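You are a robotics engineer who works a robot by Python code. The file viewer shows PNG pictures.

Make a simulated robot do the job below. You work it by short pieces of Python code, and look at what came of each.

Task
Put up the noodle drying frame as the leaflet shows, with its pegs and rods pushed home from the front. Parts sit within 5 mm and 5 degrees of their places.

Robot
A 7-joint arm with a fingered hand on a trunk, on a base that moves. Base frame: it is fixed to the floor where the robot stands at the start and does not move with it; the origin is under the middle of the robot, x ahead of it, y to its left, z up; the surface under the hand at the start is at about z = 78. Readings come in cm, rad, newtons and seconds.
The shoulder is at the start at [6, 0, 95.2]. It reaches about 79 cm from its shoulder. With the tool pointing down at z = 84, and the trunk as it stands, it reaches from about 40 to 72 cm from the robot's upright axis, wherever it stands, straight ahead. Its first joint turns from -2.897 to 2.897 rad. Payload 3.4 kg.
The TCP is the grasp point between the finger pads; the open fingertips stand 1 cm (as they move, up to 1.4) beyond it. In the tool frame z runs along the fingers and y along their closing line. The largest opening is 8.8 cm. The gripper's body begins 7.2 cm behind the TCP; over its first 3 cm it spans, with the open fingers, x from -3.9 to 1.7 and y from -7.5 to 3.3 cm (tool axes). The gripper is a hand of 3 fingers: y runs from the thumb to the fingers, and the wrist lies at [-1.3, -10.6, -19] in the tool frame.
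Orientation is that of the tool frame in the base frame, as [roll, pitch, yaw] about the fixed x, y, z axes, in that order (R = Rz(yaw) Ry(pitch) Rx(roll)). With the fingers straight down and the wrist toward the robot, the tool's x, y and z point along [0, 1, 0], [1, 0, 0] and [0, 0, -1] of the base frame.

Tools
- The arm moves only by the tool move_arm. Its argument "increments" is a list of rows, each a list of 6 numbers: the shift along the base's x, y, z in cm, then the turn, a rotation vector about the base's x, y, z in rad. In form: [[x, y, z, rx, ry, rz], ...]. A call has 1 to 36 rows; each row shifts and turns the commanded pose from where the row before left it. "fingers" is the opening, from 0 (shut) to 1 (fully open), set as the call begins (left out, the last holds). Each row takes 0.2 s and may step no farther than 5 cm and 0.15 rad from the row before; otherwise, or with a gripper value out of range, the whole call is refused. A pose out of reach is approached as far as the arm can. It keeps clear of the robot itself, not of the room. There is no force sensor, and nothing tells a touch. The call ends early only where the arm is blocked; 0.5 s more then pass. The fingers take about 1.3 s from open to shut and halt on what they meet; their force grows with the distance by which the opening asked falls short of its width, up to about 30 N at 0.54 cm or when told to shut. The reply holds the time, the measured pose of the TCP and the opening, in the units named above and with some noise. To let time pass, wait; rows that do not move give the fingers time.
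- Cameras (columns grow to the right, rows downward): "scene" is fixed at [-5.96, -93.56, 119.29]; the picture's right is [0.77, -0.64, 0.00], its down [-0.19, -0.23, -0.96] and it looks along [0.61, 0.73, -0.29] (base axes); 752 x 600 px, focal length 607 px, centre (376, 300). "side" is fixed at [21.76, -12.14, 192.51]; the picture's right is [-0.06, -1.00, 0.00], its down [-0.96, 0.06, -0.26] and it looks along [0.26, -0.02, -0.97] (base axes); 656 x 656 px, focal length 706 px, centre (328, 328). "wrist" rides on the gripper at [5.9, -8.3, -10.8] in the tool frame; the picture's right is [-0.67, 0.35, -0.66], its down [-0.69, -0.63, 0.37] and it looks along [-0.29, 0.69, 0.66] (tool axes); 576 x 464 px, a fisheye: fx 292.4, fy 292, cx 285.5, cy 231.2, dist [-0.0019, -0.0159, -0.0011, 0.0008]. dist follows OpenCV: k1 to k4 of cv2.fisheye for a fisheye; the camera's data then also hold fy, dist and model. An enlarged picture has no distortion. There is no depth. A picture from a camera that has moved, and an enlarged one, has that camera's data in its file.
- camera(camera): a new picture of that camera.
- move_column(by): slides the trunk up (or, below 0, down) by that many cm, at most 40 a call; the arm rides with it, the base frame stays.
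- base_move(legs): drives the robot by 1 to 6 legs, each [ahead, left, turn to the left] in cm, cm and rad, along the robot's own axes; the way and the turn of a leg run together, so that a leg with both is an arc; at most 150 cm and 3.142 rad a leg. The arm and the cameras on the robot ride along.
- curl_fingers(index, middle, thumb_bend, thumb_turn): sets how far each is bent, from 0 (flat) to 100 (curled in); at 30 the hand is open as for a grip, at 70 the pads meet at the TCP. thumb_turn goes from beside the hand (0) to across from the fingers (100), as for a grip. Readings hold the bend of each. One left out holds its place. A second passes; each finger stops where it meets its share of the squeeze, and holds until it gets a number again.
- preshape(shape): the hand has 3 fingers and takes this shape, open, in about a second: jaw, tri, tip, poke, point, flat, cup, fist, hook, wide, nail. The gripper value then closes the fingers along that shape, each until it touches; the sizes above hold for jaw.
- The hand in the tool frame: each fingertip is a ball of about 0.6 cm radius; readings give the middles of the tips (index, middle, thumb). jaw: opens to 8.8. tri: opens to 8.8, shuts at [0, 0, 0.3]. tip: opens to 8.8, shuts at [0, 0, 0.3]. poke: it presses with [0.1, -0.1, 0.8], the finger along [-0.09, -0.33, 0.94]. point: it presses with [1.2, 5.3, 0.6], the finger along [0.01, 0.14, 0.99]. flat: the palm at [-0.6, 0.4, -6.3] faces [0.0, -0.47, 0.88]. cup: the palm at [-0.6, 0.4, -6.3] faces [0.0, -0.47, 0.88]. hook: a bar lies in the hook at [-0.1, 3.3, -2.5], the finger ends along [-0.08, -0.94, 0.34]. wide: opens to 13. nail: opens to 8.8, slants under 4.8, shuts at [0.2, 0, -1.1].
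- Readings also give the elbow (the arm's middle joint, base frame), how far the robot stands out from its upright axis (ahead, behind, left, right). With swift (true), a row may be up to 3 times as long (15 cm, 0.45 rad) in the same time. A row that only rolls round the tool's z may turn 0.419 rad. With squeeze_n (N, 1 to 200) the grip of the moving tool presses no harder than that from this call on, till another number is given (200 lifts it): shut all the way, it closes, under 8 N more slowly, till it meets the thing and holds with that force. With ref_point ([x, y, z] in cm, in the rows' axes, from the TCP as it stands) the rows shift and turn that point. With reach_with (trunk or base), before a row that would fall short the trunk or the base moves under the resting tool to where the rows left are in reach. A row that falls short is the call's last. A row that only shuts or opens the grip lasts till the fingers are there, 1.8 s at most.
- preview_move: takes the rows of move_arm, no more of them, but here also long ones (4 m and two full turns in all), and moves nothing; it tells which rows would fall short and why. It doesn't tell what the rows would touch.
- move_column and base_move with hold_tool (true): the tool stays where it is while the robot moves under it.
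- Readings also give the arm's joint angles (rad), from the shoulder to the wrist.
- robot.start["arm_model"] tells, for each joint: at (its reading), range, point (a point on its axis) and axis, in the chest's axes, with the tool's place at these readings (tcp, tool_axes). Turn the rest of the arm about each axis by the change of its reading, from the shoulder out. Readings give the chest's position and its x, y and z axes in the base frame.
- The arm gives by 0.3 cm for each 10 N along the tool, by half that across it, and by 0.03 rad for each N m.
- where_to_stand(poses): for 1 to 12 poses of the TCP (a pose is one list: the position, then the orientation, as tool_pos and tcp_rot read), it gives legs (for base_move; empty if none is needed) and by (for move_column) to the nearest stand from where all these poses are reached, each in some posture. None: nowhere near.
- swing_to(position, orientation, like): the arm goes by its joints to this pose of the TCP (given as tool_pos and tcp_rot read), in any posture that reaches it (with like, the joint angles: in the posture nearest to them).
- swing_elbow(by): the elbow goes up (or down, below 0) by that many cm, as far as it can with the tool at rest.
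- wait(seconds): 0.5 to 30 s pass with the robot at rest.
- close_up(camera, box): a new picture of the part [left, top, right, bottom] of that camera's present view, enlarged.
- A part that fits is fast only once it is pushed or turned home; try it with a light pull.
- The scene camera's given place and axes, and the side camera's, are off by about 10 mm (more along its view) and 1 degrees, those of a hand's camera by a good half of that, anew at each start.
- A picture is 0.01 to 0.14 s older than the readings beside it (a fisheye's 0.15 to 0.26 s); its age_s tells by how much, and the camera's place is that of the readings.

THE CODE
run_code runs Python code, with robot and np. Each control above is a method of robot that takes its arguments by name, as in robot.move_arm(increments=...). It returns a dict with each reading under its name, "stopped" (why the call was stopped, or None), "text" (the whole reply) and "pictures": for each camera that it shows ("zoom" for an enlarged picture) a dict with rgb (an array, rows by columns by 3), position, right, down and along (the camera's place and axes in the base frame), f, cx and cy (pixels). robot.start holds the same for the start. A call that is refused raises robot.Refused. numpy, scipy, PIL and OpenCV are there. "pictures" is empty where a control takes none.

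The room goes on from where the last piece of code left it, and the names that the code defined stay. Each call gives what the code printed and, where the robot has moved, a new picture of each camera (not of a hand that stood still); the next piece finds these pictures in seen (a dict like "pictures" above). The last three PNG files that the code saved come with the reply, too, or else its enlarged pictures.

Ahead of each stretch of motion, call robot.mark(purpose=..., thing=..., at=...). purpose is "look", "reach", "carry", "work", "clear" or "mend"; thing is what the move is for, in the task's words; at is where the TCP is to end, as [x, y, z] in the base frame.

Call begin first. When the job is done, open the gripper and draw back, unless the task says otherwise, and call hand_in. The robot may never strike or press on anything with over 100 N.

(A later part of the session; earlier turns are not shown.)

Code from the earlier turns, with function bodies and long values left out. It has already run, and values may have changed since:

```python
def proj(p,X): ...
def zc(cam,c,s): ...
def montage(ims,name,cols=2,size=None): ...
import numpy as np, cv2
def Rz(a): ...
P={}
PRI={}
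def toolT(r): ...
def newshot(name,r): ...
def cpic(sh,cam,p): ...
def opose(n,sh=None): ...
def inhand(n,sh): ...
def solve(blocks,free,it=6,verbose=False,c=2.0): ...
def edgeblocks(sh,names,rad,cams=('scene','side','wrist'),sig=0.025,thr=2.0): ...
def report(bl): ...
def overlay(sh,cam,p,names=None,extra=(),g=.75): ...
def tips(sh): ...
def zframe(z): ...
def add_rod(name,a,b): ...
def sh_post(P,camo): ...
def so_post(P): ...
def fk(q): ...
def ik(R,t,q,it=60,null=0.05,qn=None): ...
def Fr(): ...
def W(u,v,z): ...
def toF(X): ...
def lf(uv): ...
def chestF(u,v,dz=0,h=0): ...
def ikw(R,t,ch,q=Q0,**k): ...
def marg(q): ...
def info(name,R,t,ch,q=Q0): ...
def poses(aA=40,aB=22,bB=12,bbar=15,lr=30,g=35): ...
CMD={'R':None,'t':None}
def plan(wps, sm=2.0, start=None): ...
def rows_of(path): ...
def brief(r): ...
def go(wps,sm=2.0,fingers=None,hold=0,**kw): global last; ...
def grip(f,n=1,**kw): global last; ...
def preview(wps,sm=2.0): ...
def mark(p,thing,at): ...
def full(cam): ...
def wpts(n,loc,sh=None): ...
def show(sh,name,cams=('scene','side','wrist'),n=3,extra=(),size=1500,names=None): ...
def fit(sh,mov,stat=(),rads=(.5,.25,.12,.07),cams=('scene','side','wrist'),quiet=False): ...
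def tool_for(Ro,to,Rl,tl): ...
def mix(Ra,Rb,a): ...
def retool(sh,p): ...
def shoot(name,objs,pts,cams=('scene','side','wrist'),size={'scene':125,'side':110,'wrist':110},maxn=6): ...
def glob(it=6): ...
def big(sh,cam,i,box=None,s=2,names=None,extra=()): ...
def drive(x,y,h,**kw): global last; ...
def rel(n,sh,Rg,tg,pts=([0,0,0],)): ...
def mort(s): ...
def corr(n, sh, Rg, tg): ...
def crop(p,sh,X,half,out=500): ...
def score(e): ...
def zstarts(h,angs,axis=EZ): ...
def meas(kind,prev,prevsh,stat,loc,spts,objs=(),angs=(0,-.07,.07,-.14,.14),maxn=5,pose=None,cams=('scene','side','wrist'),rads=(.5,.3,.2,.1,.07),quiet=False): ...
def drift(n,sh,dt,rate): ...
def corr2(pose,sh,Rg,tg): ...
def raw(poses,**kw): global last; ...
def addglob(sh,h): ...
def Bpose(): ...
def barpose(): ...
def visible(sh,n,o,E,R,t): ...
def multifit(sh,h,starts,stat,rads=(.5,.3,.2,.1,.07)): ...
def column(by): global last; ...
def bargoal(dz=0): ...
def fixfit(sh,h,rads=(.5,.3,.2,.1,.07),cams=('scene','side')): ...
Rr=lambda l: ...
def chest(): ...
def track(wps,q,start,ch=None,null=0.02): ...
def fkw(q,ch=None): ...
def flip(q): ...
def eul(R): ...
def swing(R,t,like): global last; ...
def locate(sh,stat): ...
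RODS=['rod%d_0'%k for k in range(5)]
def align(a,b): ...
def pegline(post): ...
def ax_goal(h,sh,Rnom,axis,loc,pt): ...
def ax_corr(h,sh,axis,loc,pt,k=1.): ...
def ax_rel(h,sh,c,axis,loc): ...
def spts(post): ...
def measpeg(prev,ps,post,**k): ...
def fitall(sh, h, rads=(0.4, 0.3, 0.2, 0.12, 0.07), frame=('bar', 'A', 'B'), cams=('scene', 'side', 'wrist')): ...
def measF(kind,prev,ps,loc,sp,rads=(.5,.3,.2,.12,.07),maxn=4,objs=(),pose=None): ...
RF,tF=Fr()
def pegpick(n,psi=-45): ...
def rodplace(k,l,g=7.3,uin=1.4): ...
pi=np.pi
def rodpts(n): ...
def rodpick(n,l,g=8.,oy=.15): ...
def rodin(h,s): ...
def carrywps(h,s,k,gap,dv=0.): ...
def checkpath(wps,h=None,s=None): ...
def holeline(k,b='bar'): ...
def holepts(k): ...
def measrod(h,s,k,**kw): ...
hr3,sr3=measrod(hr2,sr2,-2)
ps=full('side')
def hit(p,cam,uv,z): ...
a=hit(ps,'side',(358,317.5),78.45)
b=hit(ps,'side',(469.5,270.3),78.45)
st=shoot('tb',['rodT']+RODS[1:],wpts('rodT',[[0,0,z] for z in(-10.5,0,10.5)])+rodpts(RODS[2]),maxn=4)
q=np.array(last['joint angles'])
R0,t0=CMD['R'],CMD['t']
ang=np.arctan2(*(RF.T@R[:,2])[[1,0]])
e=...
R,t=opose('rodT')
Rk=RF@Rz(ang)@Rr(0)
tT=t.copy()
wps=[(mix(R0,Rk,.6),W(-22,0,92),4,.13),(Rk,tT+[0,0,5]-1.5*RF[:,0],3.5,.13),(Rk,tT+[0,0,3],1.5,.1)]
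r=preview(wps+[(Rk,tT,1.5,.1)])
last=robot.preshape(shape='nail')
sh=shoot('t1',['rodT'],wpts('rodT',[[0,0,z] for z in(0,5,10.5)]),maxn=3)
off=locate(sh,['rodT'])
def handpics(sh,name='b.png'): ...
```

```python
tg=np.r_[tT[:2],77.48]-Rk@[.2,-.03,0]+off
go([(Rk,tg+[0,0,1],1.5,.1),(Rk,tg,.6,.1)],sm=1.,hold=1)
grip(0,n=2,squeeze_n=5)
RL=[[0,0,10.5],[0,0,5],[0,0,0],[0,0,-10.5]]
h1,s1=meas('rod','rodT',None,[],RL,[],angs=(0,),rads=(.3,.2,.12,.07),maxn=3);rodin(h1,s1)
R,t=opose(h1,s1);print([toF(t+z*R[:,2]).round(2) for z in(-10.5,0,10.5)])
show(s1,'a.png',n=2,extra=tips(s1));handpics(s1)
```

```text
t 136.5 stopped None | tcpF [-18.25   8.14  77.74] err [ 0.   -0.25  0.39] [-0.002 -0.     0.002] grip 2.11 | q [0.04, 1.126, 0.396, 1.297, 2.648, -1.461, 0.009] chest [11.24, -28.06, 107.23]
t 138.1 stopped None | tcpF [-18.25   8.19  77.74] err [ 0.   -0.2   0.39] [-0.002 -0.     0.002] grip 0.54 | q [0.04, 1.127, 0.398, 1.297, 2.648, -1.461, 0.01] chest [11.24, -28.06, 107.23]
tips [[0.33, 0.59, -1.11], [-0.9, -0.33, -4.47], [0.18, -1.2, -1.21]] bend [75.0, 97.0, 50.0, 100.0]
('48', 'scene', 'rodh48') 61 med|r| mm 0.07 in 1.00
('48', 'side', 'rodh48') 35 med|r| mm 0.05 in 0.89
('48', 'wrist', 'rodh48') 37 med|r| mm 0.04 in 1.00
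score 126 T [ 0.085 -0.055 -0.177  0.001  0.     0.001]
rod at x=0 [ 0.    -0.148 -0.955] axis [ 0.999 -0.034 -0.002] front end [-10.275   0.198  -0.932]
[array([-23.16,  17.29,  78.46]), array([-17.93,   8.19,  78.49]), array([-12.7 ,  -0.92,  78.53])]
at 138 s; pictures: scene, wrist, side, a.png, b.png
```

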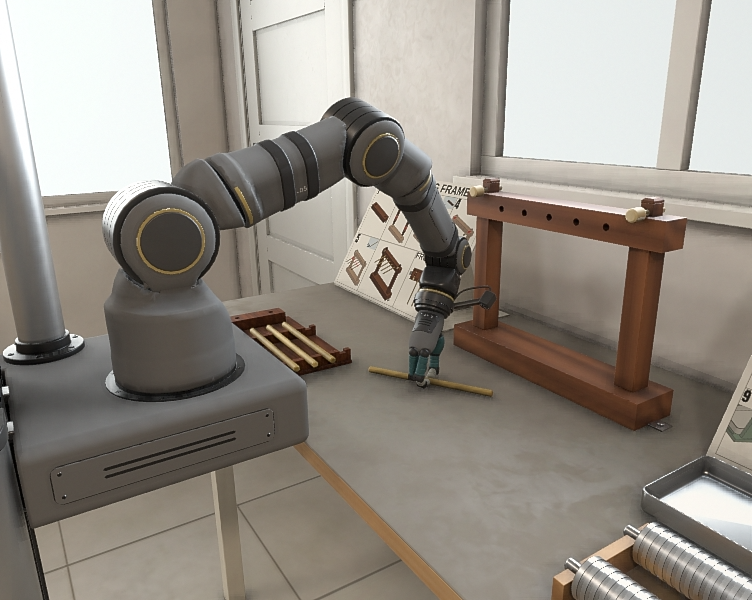

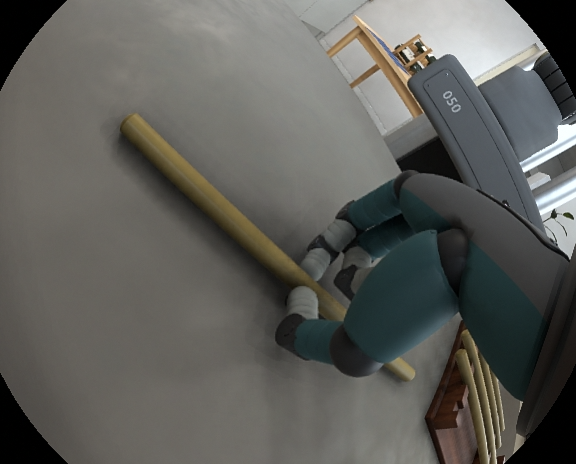

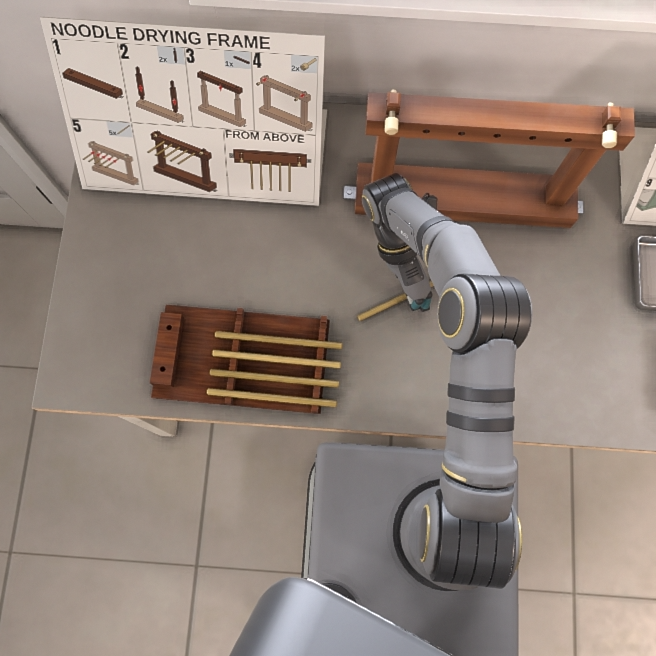

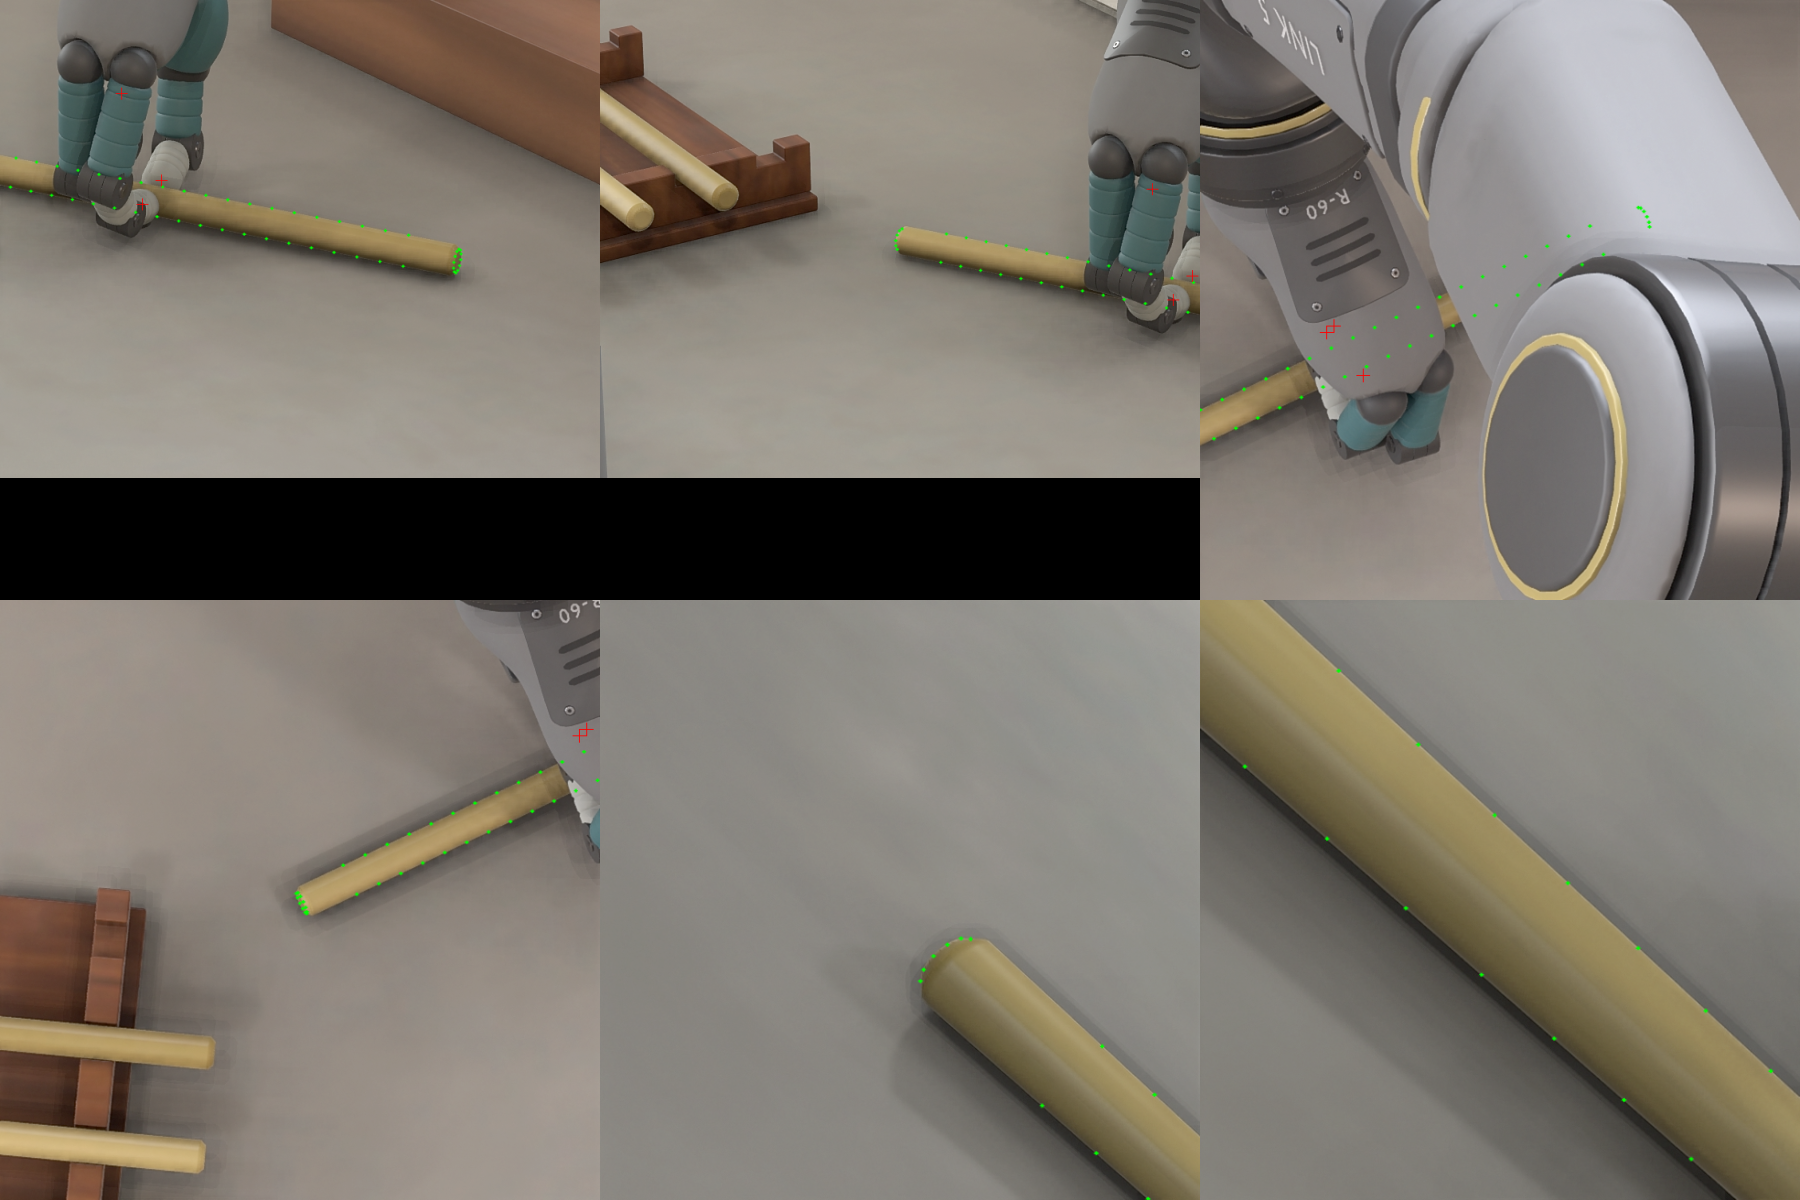

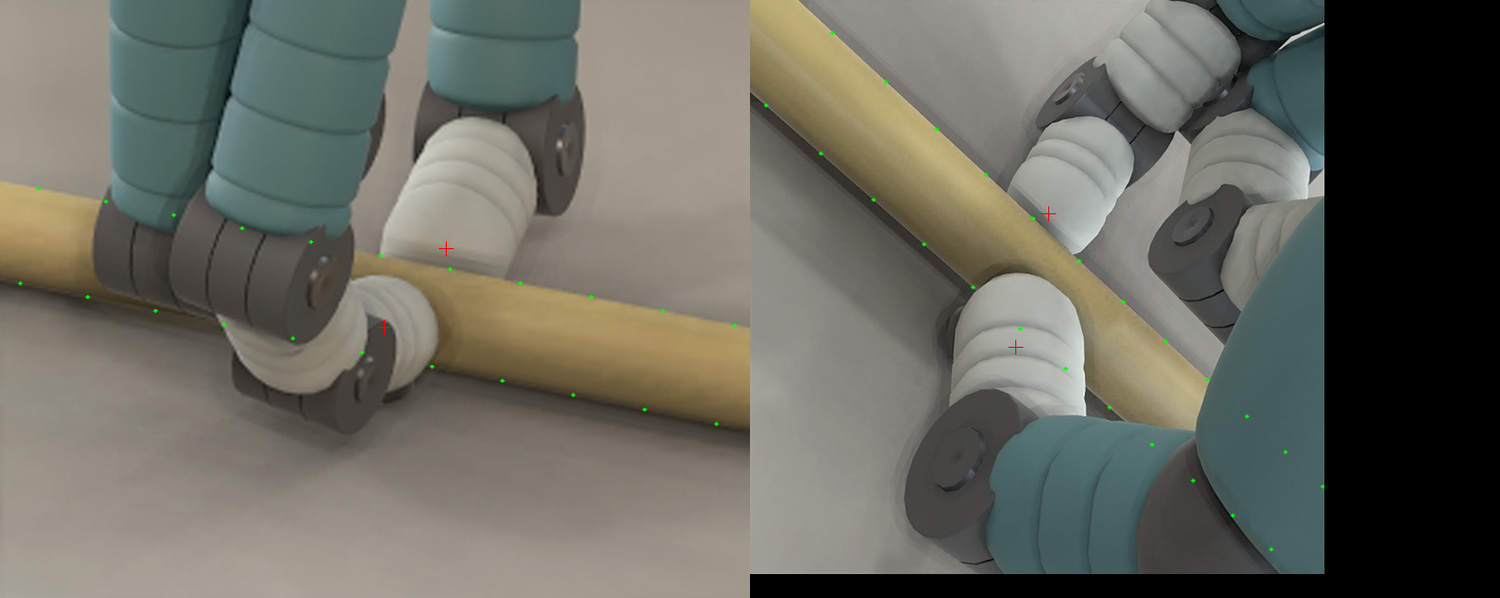

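```python
def rodin(h,s):
    Rl,tl=inhand(h,s);a=Rl[:,2]*np.sign(Rl[0,2]);p=tl-a*(tl[0]-.2)/a[0];print('t',last['time_s'],'rod at grip',p.round(3),'axis',a.round(3),'front end',(tl+10.5*a).round(3),'tips',last['fingertips'],last['grip_width']);return p,a
R0,t0=CMD['R'],CMD['t']
raw([(R0,t0+[0,0,.8]),(R0,t0+[0,0,1.6]),(R0,t0+[0,0,1.6])])
h2,s2=meas('rod',h1,s1,[],RL,[],angs=(0,),rads=(.5,.3,.2,.12,.07),maxn=3,quiet=True);rodin(h2,s2)
last=robot.wait(seconds=3)
h3,s3=meas('rod',h2,s2,[],RL,[],angs=(0,),rads=(.5,.3,.2,.12,.07),maxn=3);rodin(h3,s3)
show(s3,'a.png',n=2,extra=tips(s3));handpics(s3)
```

```text
t 139.2 stopped None | tcpF [-18.4   8.3  79.2] err [-0.13 -0.07  0.25] [-0.002 -0.     0.002] grip 0.53 | q [0.089, 1.1, 0.471, 1.325, 2.604, -1.496, 0.04] chest [11.24, -28.06, 107.18]
score 127 T [ 0.273  0.002 -0.12   0.     0.     0.001]
in-hand change [-0.016 -0.05  -0.055] [-0.014  0.008  0.001]
t 139.2 rod at grip [ 0.2   -0.205 -1.01 ] axis [ 0.999 -0.033 -0.01 ] front end [10.696 -0.551 -1.113] tips [[0.33, 0.59, -1.11], [-0.67, -0.26, -4.68], [0.18, -1.2, -1.21]] 0.53
('50', 'scene', 'rodh50') 63 med|r| mm 0.02 in 1.00
('50', 'side', 'rodh50') 34 med|r| mm 0.03 in 0.94
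('50', 'wrist', 'rodh50') 36 med|r| mm 0.01 in 1.00
score 128 T [ 0.269  0.002 -0.123  0.     0.     0.001]
in-hand change [-0.005 -0.004 -0.005] [-0.009  0.001  0.   ]
t 142.2 rod at grip [ 0.2   -0.21  -1.015] axis [ 0.999 -0.033 -0.01 ] front end [10.691 -0.556 -1.12 ] tips [[0.33, 0.59, -1.11], [-0.67, -0.26, -4.68], [0.18, -1.2, -1.21]] 0.53
at 142 s; pictures: scene, wrist, side, a.png, b.png
```

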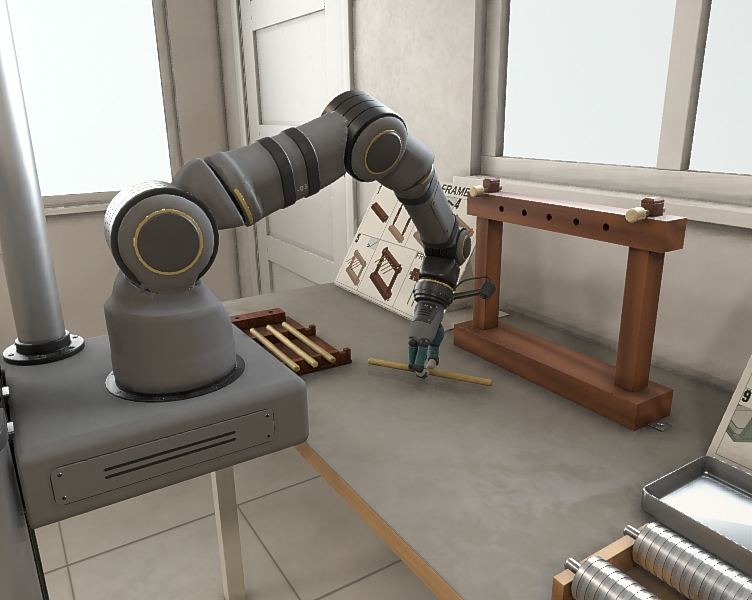

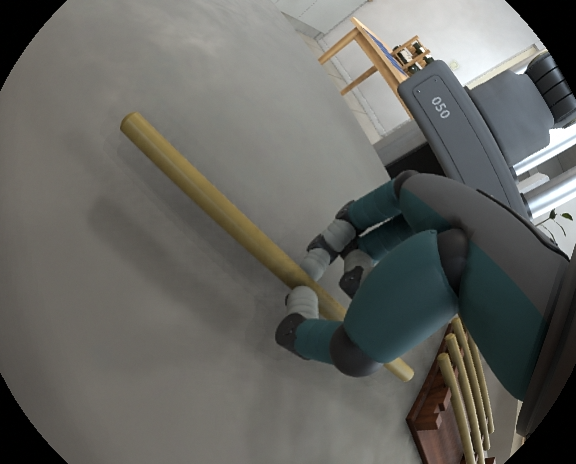

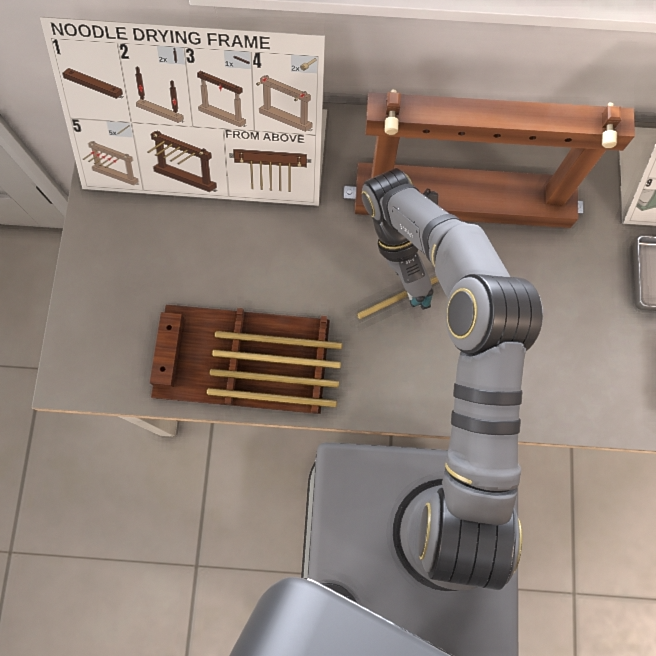

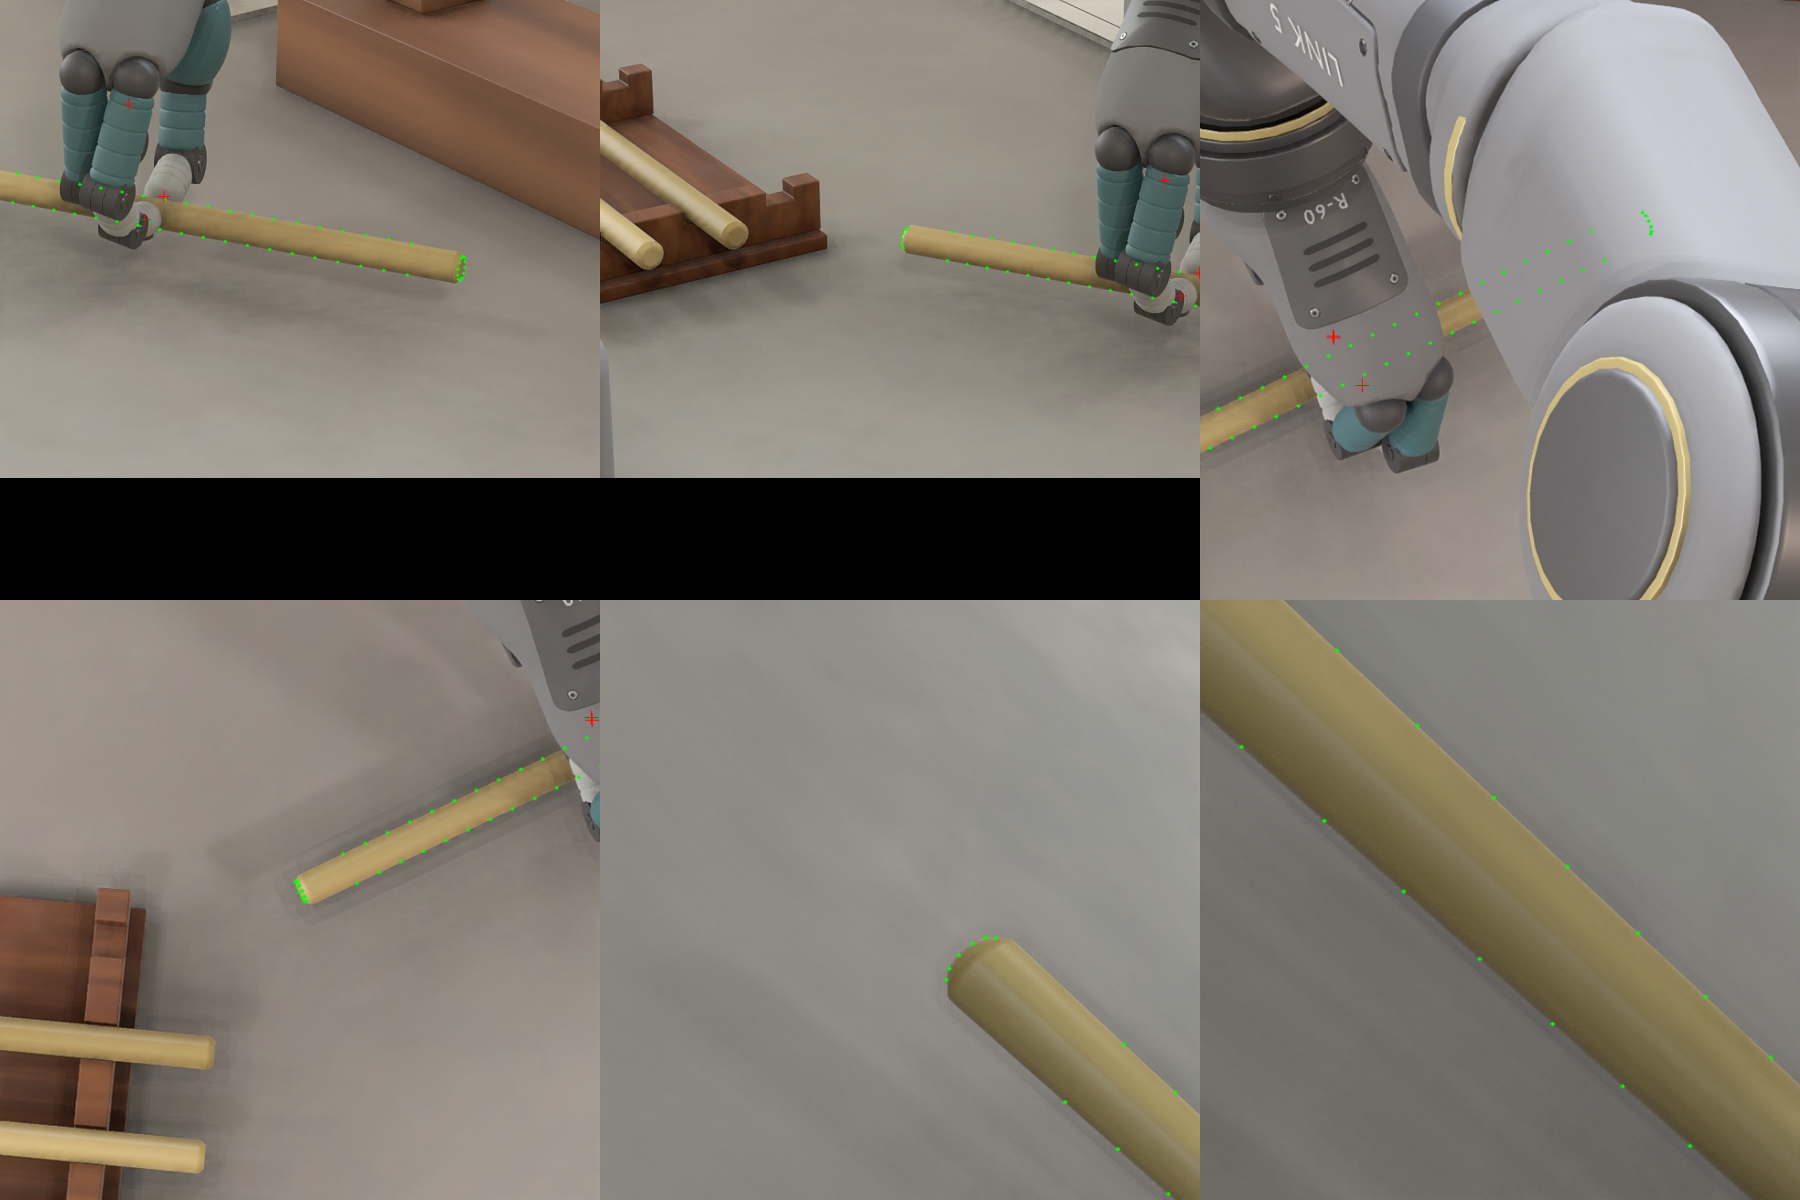

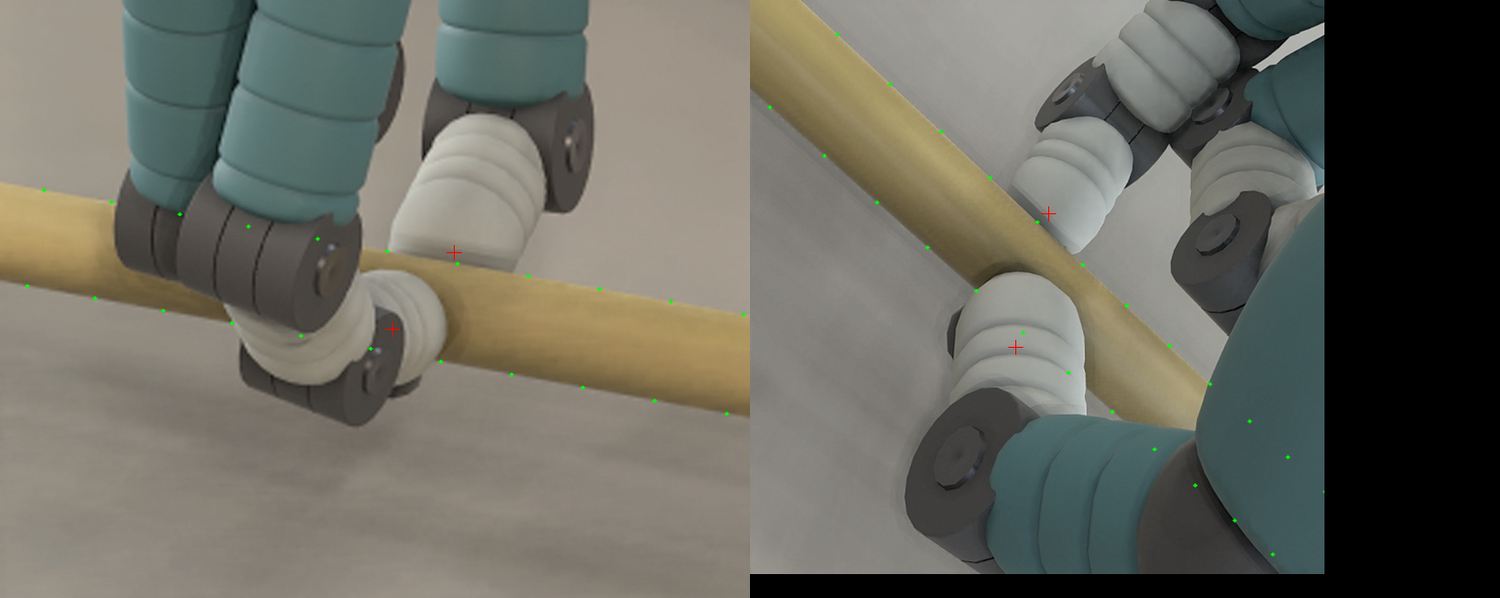

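```python
def sgn(h,s): return float(np.sign(inhand(h,s)[0][0,2]))
def fe(h,s): return [0,0,10.5*sgn(h,s)]
def rodgoal(h,s,k,gap):
    c,ax=holeline(k);return ax_goal(h,s,RF@Rr(0),sgn(h,s)*ax,fe(h,s),c-gap*ax)
def measrod(h,s,k,**kw):
    g=sgn(h,s)
    h2,s2=measF('rod',h,s,[[0,0,10.5*g],[0,0,4*g],[0,0,-10.5*g]],holepts(k),**kw);rodin(h2,s2)
    c,ax=holeline(k,'bar@'+s2['name']);R,t=opose(h2,s2);d=RF.T@(t+10.5*g*R[:,2]-c);a=RF.T@(g*R[:,2]-ax)
    print('FRONT END rel hole (u,v,z)',d.round(3),'axis err (v,z)',a[1:].round(3))
    for cam in('scene','side','wrist'):
        pass
    s2['d'],s2['a']=d,a;return h2,s2
Rg,tg=rodgoal(h3,s3,-2,1.2);c,ax=holeline(-2)
R0,t0=CMD['R'],CMD['t']
wps=[(R0,t0+[0,0,2.5]-1.5*ax,1.5,.08),(mix(R0,Rg,.55),W(-21.5,0,93),3.2,.1),(Rg,tg-2.5*ax-[0,0,1.],3.2,.1),(Rg,tg,1.2,.1)]
checkpath(wps,h3,s3)
for R_,t_ in plan(wps,2,(R0,t0))[::2]: print('wrist',toF(t_+R_@[-1.3,-10.6,-19]).round(1),'cam',toF(t_+R_@[5.9,-8.3,-10.8]).round(1))
r=preview(wps)
```

```text
ik err 0.0 dq 0.15 marg 0.26 18 [ 0.75  0.47  0.85  1.62  2.14 -1.42 -1.21]
d [49. 49. 48. 47. 46. 45. 44. 42. 41. 40. 40. 40. 41. 41. 42. 43. 44. 45.]
[[-23.2, 17.4, 79.9], [-12.8, -0.8, 80.1]]
[[-24.0, 17.4, 81.1], [-13.5, -0.8, 81.3]]
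[[-25.9, 15.4, 84.4], [-13.7, -1.7, 84.6]]
[[-28.0, 11.3, 88.3], [-12.7, -3.1, 88.5]]
[[-29.9, 6.9, 92.2], [-12.0, -4.2, 92.3]]
[[-29.9, 1.4, 96.0], [-10.3, -6.0, 96.1]]
[[-28.4, -4.8, 99.8], [-7.7, -8.2, 99.8]]
[[-26.5, -9.7, 102.9], [-5.5, -9.9, 102.9]]
[[-24.6, -10.1, 103.8], [-3.6, -10.1, 103.9]]
wrist [-9.5 14.5 98. ] cam [-8.2  7.1 89.8]
wrist [-10.3  14.5  99.2] cam [-8.9  7.1 91. ]
wrist [-12.   13.9 102.4] cam [-9.9  6.6 94.2]
wrist [-14.   12.5 106.4] cam [-10.6   5.8  98.1]
wrist [-16.3  10.7 110.3] cam [-11.7   4.8 102. ]
wrist [-17.4   7.9 114.1] cam [-11.7   3.  105.8]
wrist [-17.3   4.  117.8] cam [-10.8   0.3 109.5]
wrist [-16.9   0.7 120.9] cam [ -9.9  -2.  112.6]
wrist [-15.2   0.3 121.8] cam [ -8.1  -2.2 113.6]
17 rows
every row is in reach
fingertips at the last pose, as now bent (base frame): [[58.0, -48.8, 104.2], [57.2, -47.7, 107.8], [58.2, -47.0, 104.3]]
at 142 s; pictures: scene, wrist, side
```

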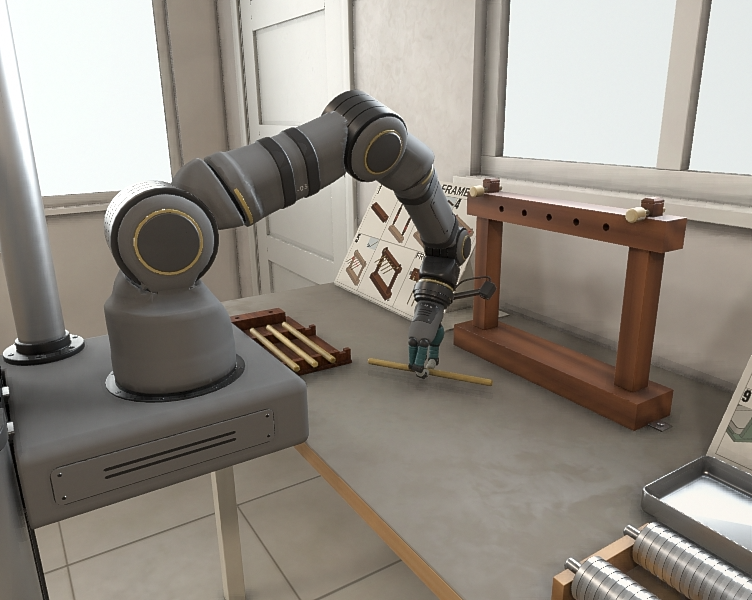

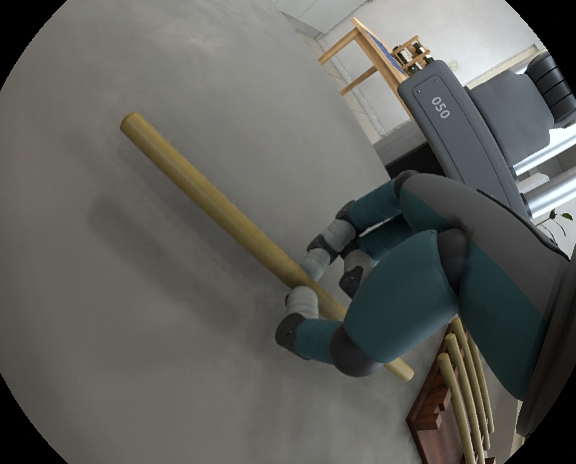

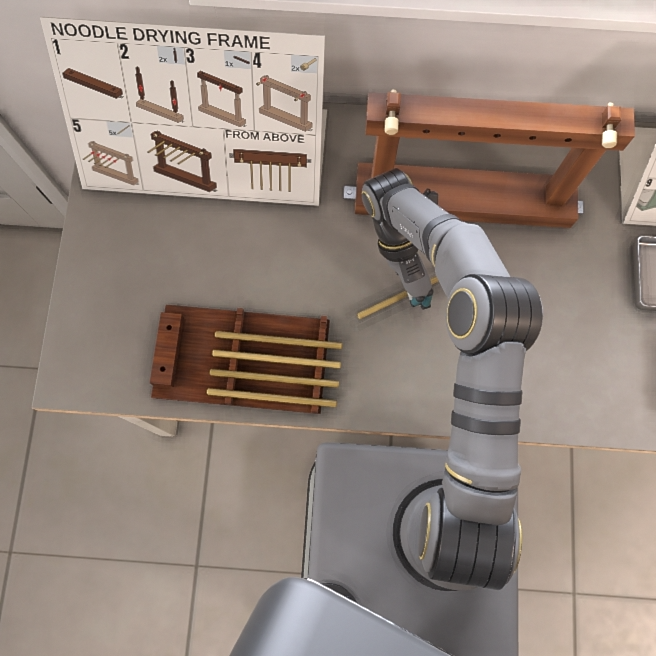

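```python
mark('carry','first rod',tg+4.8*ax)
go(wps,hold=2)
assert last['grip_width']>.3
h4,s4=measrod(h3,s3,-2)
show(s4,'a.png',n=2,extra=tips(s4))
```

```text
t 146.1 stopped None | tcpF [-14.06 -10.63 103.23] err [-0.06 -0.31  0.28] [ 0.003  0.001 -0.005] grip 0.54 | q [0.62, 0.421, 0.672, 1.602, 2.22, -1.377, -1.25] chest [11.13, -28.12, 107.26]
bar shift L [ 0.04  0.02 -0.  ] R [0.01 0.02 0.  ] rot [-0.     0.002 -0.001]
rodh51 in bar frame: origin [-13.943 -10.215   2.07 ] axis [1.    0.004 0.002]
score 341 T [ 0.079  0.05  -0.062 -0.     0.003  0.   ]
in hand [ 0.175 -0.177 -0.963] [ 0.999 -0.039 -0.015]
t 146.1 rod at grip [ 0.2   -0.178 -0.963] axis [ 0.999 -0.039 -0.015] front end [10.665 -0.586 -1.116] tips [[0.33, 0.59, -1.11], [-0.67, -0.26, -4.68], [0.18, -1.2, -1.21]] 0.54
FRONT END rel hole (u,v,z) [-1.245 -0.169  0.068] axis err (v,z) [0.004 0.002]
at 146 s; pictures: scene, wrist, side, a.png
```

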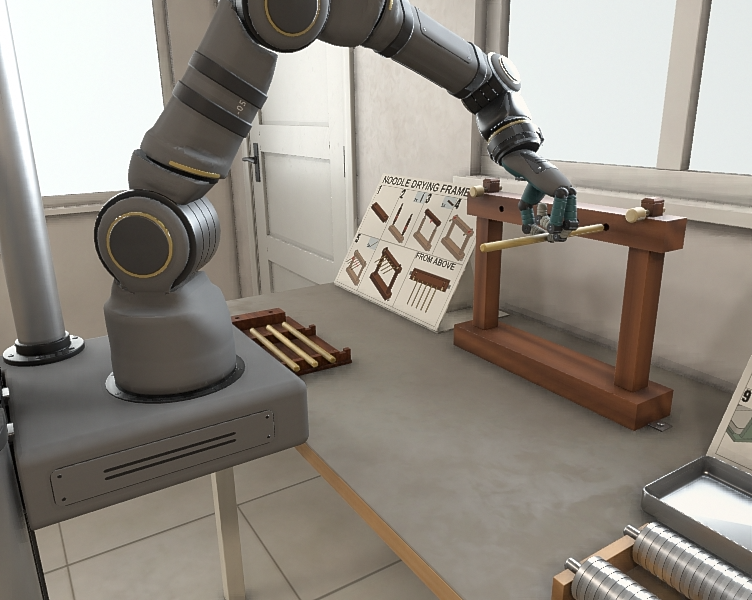

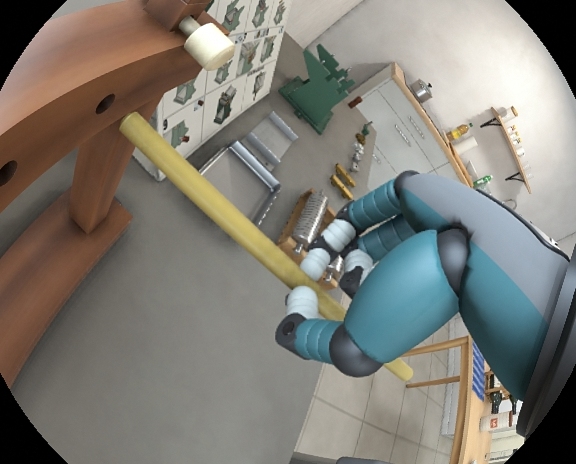

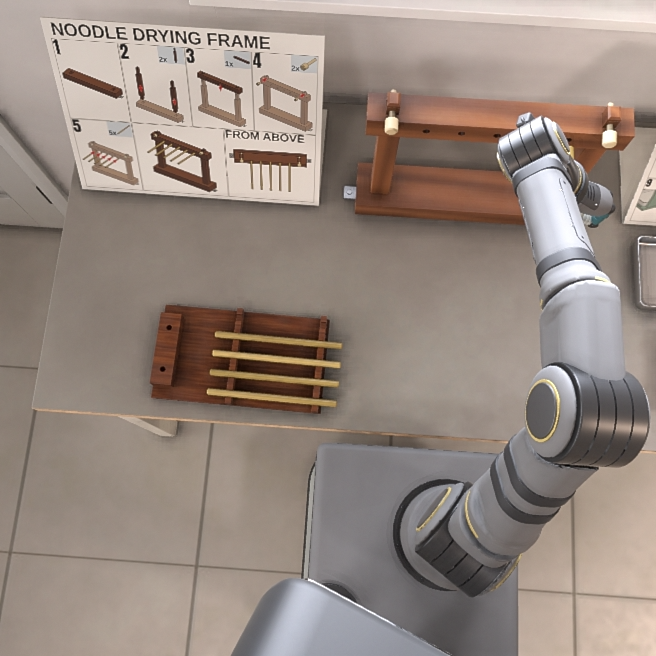

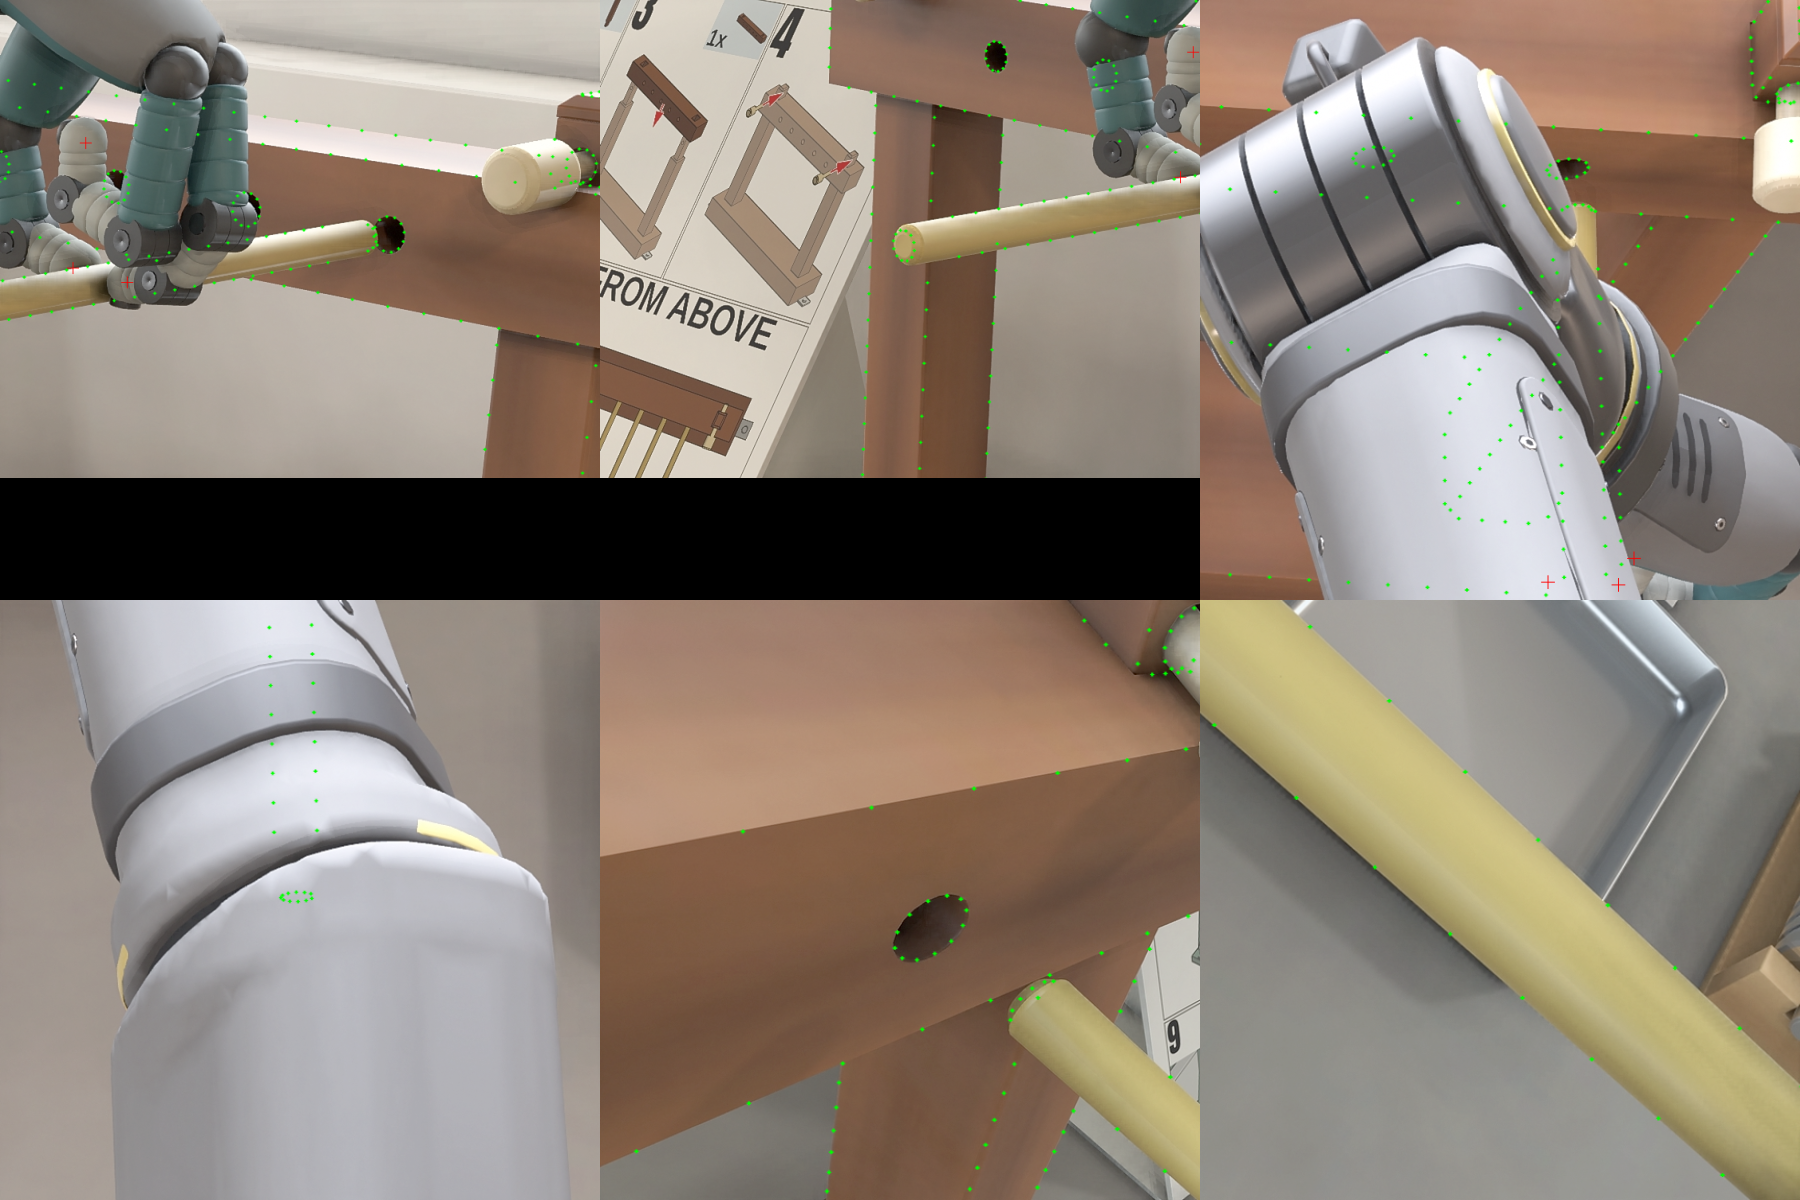

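```python
def trim(h,s,k,gap):
    c,ax=holeline(k,'bar@'+s['name']);R,t=ax_corr(h,s,sgn(h,s)*ax,fe(h,s),c-gap*ax)
    go([(R,t,.5,.03)],sm=1.,hold=2)
trim(h4,s4,-2,.3)
h5,s5=measrod(h4,s4,-2)
show(s5,'a.png',n=1,extra=tips(s5))
```

```text
t 147.3 stopped None | tcpF [-13.31 -10.34 103.12] err [-0.24 -0.21  0.21] [ 0.002 -0.003 -0.   ] grip 0.54 | q [0.595, 0.456, 0.668, 1.559, 2.206, -1.398, -1.246] chest [11.14, -28.12, 107.26]
bar shift L [ 0.05  0.03 -0.  ] R [0.01 0.03 0.  ] rot [-0.     0.002 -0.001]
rodh52 in bar frame: origin [-13.121  -9.953   2.032] axis [1.    0.006 0.003]
score 343 T [-0.003  0.068 -0.075 -0.002  0.003 -0.001]
in hand [ 0.144 -0.195 -0.986] [ 0.999 -0.041 -0.015]
t 147.3 rod at grip [ 0.2   -0.197 -0.987] axis [ 0.999 -0.041 -0.015] front end [10.634 -0.621 -1.149] tips [[0.33, 0.59, -1.11], [-0.67, -0.26, -4.68], [0.18, -1.2, -1.21]] 0.54
FRONT END rel hole (u,v,z) [-0.423  0.113  0.039] axis err (v,z) [0.006 0.003]
at 147 s; pictures: scene, wrist, side, a.png
```

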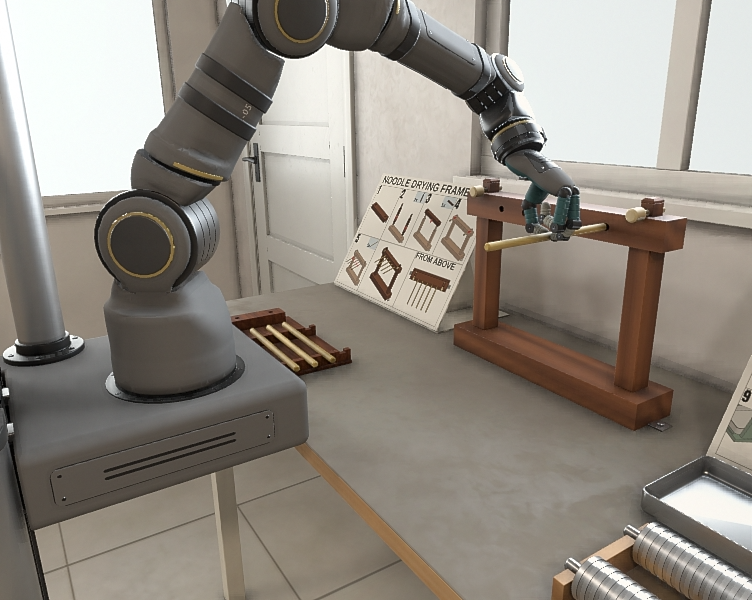

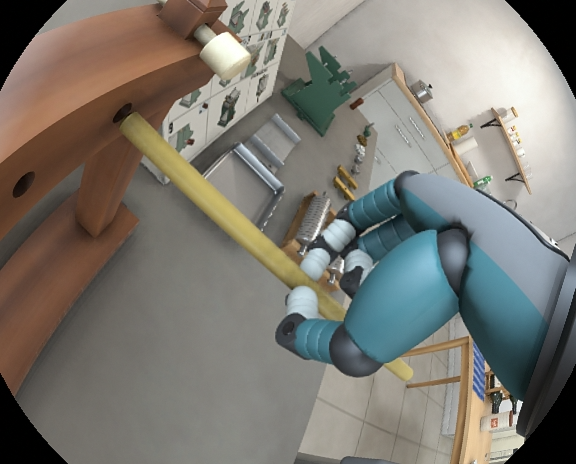

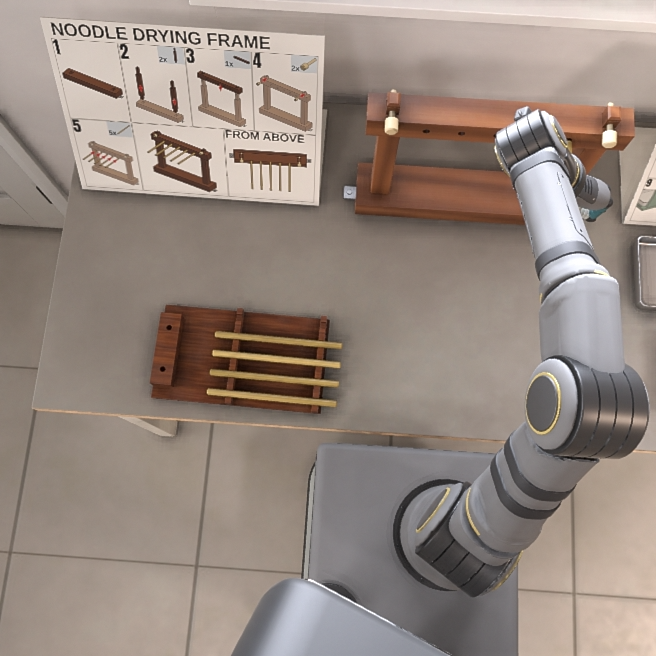

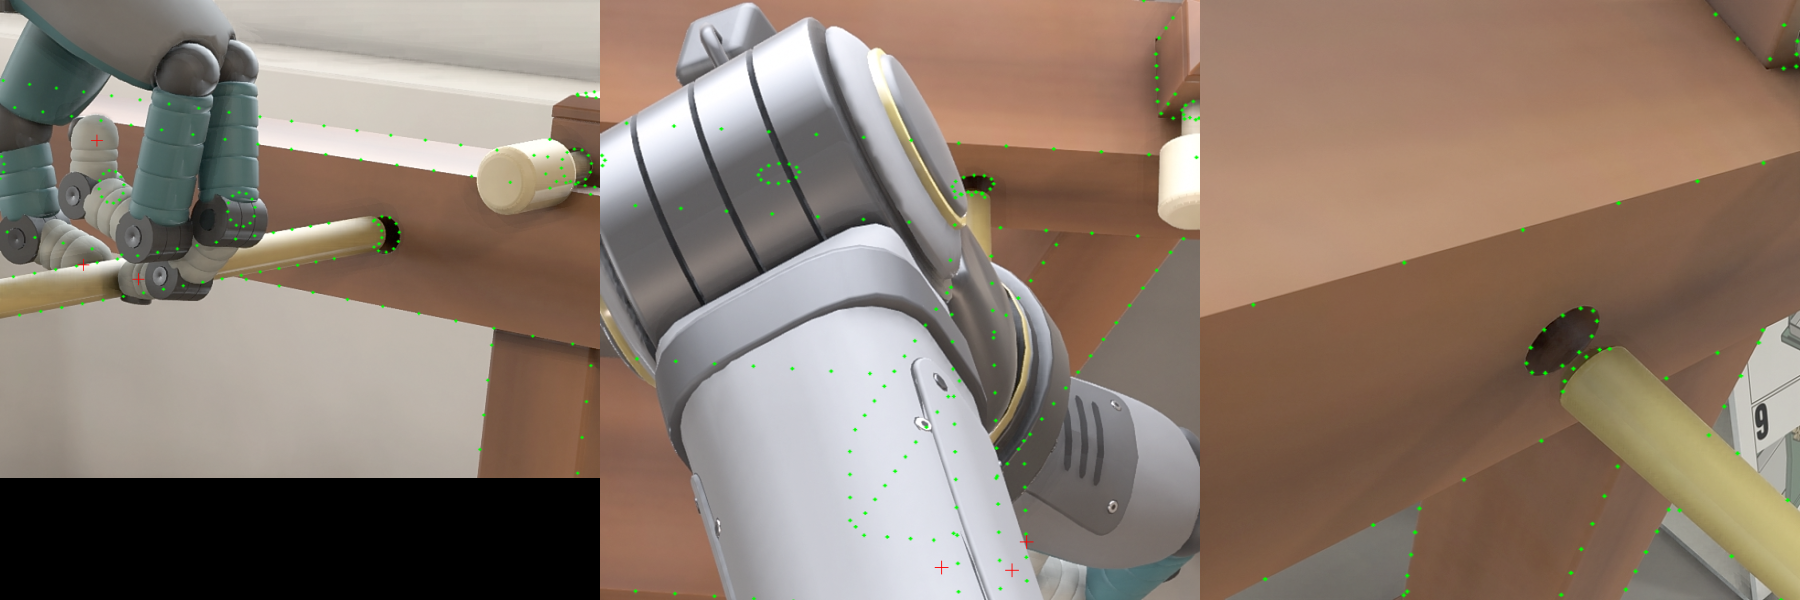

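```python
d=s5['d'];R0,t0=CMD['R'],CMD['t'];t1=t0-RF@[0,.8*d[1],.8*d[2]]
raw([(R0,t1+.15*ax),(R0,t1+.35*ax),(R0,t1+.6*ax),(R0,t1+.85*ax),(R0,t1+1.1*ax),(R0,t1+1.1*ax)])
h6,s6=measrod(h5,s5,-2)
show(s6,'a.png',n=1,extra=tips(s6))
```

```text
t 148.9 stopped None | tcpF [-12.11 -10.29 103.05] err [-0.12 -0.08  0.17] [ 0.002 -0.003 -0.   ] grip 0.54 | q [0.569, 0.503, 0.66, 1.492, 2.187, -1.422, -1.255] chest [11.14, -28.12, 107.26]
bar shift L [ 0.07  0.05 -0.01] R [-0.01  0.05  0.  ] rot [-0.     0.    -0.003]
rodh53 in bar frame: origin [-11.634  -9.907   2.001] axis [ 1.    -0.009  0.003]
score 333 T [ 0.122  0.021 -0.156 -0.002  0.001 -0.004]
in hand [ 0.391 -0.24  -1.018] [ 0.999 -0.03  -0.013]
t 148.9 rod at grip [ 0.2   -0.235 -1.016] axis [ 0.999 -0.03  -0.013] front end [10.885 -0.551 -1.157] tips [[0.33, 0.59, -1.11], [-0.67, -0.26, -4.68], [0.18, -1.2, -1.21]] 0.54
FRONT END rel hole (u,v,z) [1.063 0.006 0.002] axis err (v,z) [-0.009  0.003]
at 149 s; pictures: scene, wrist, side, a.png
```

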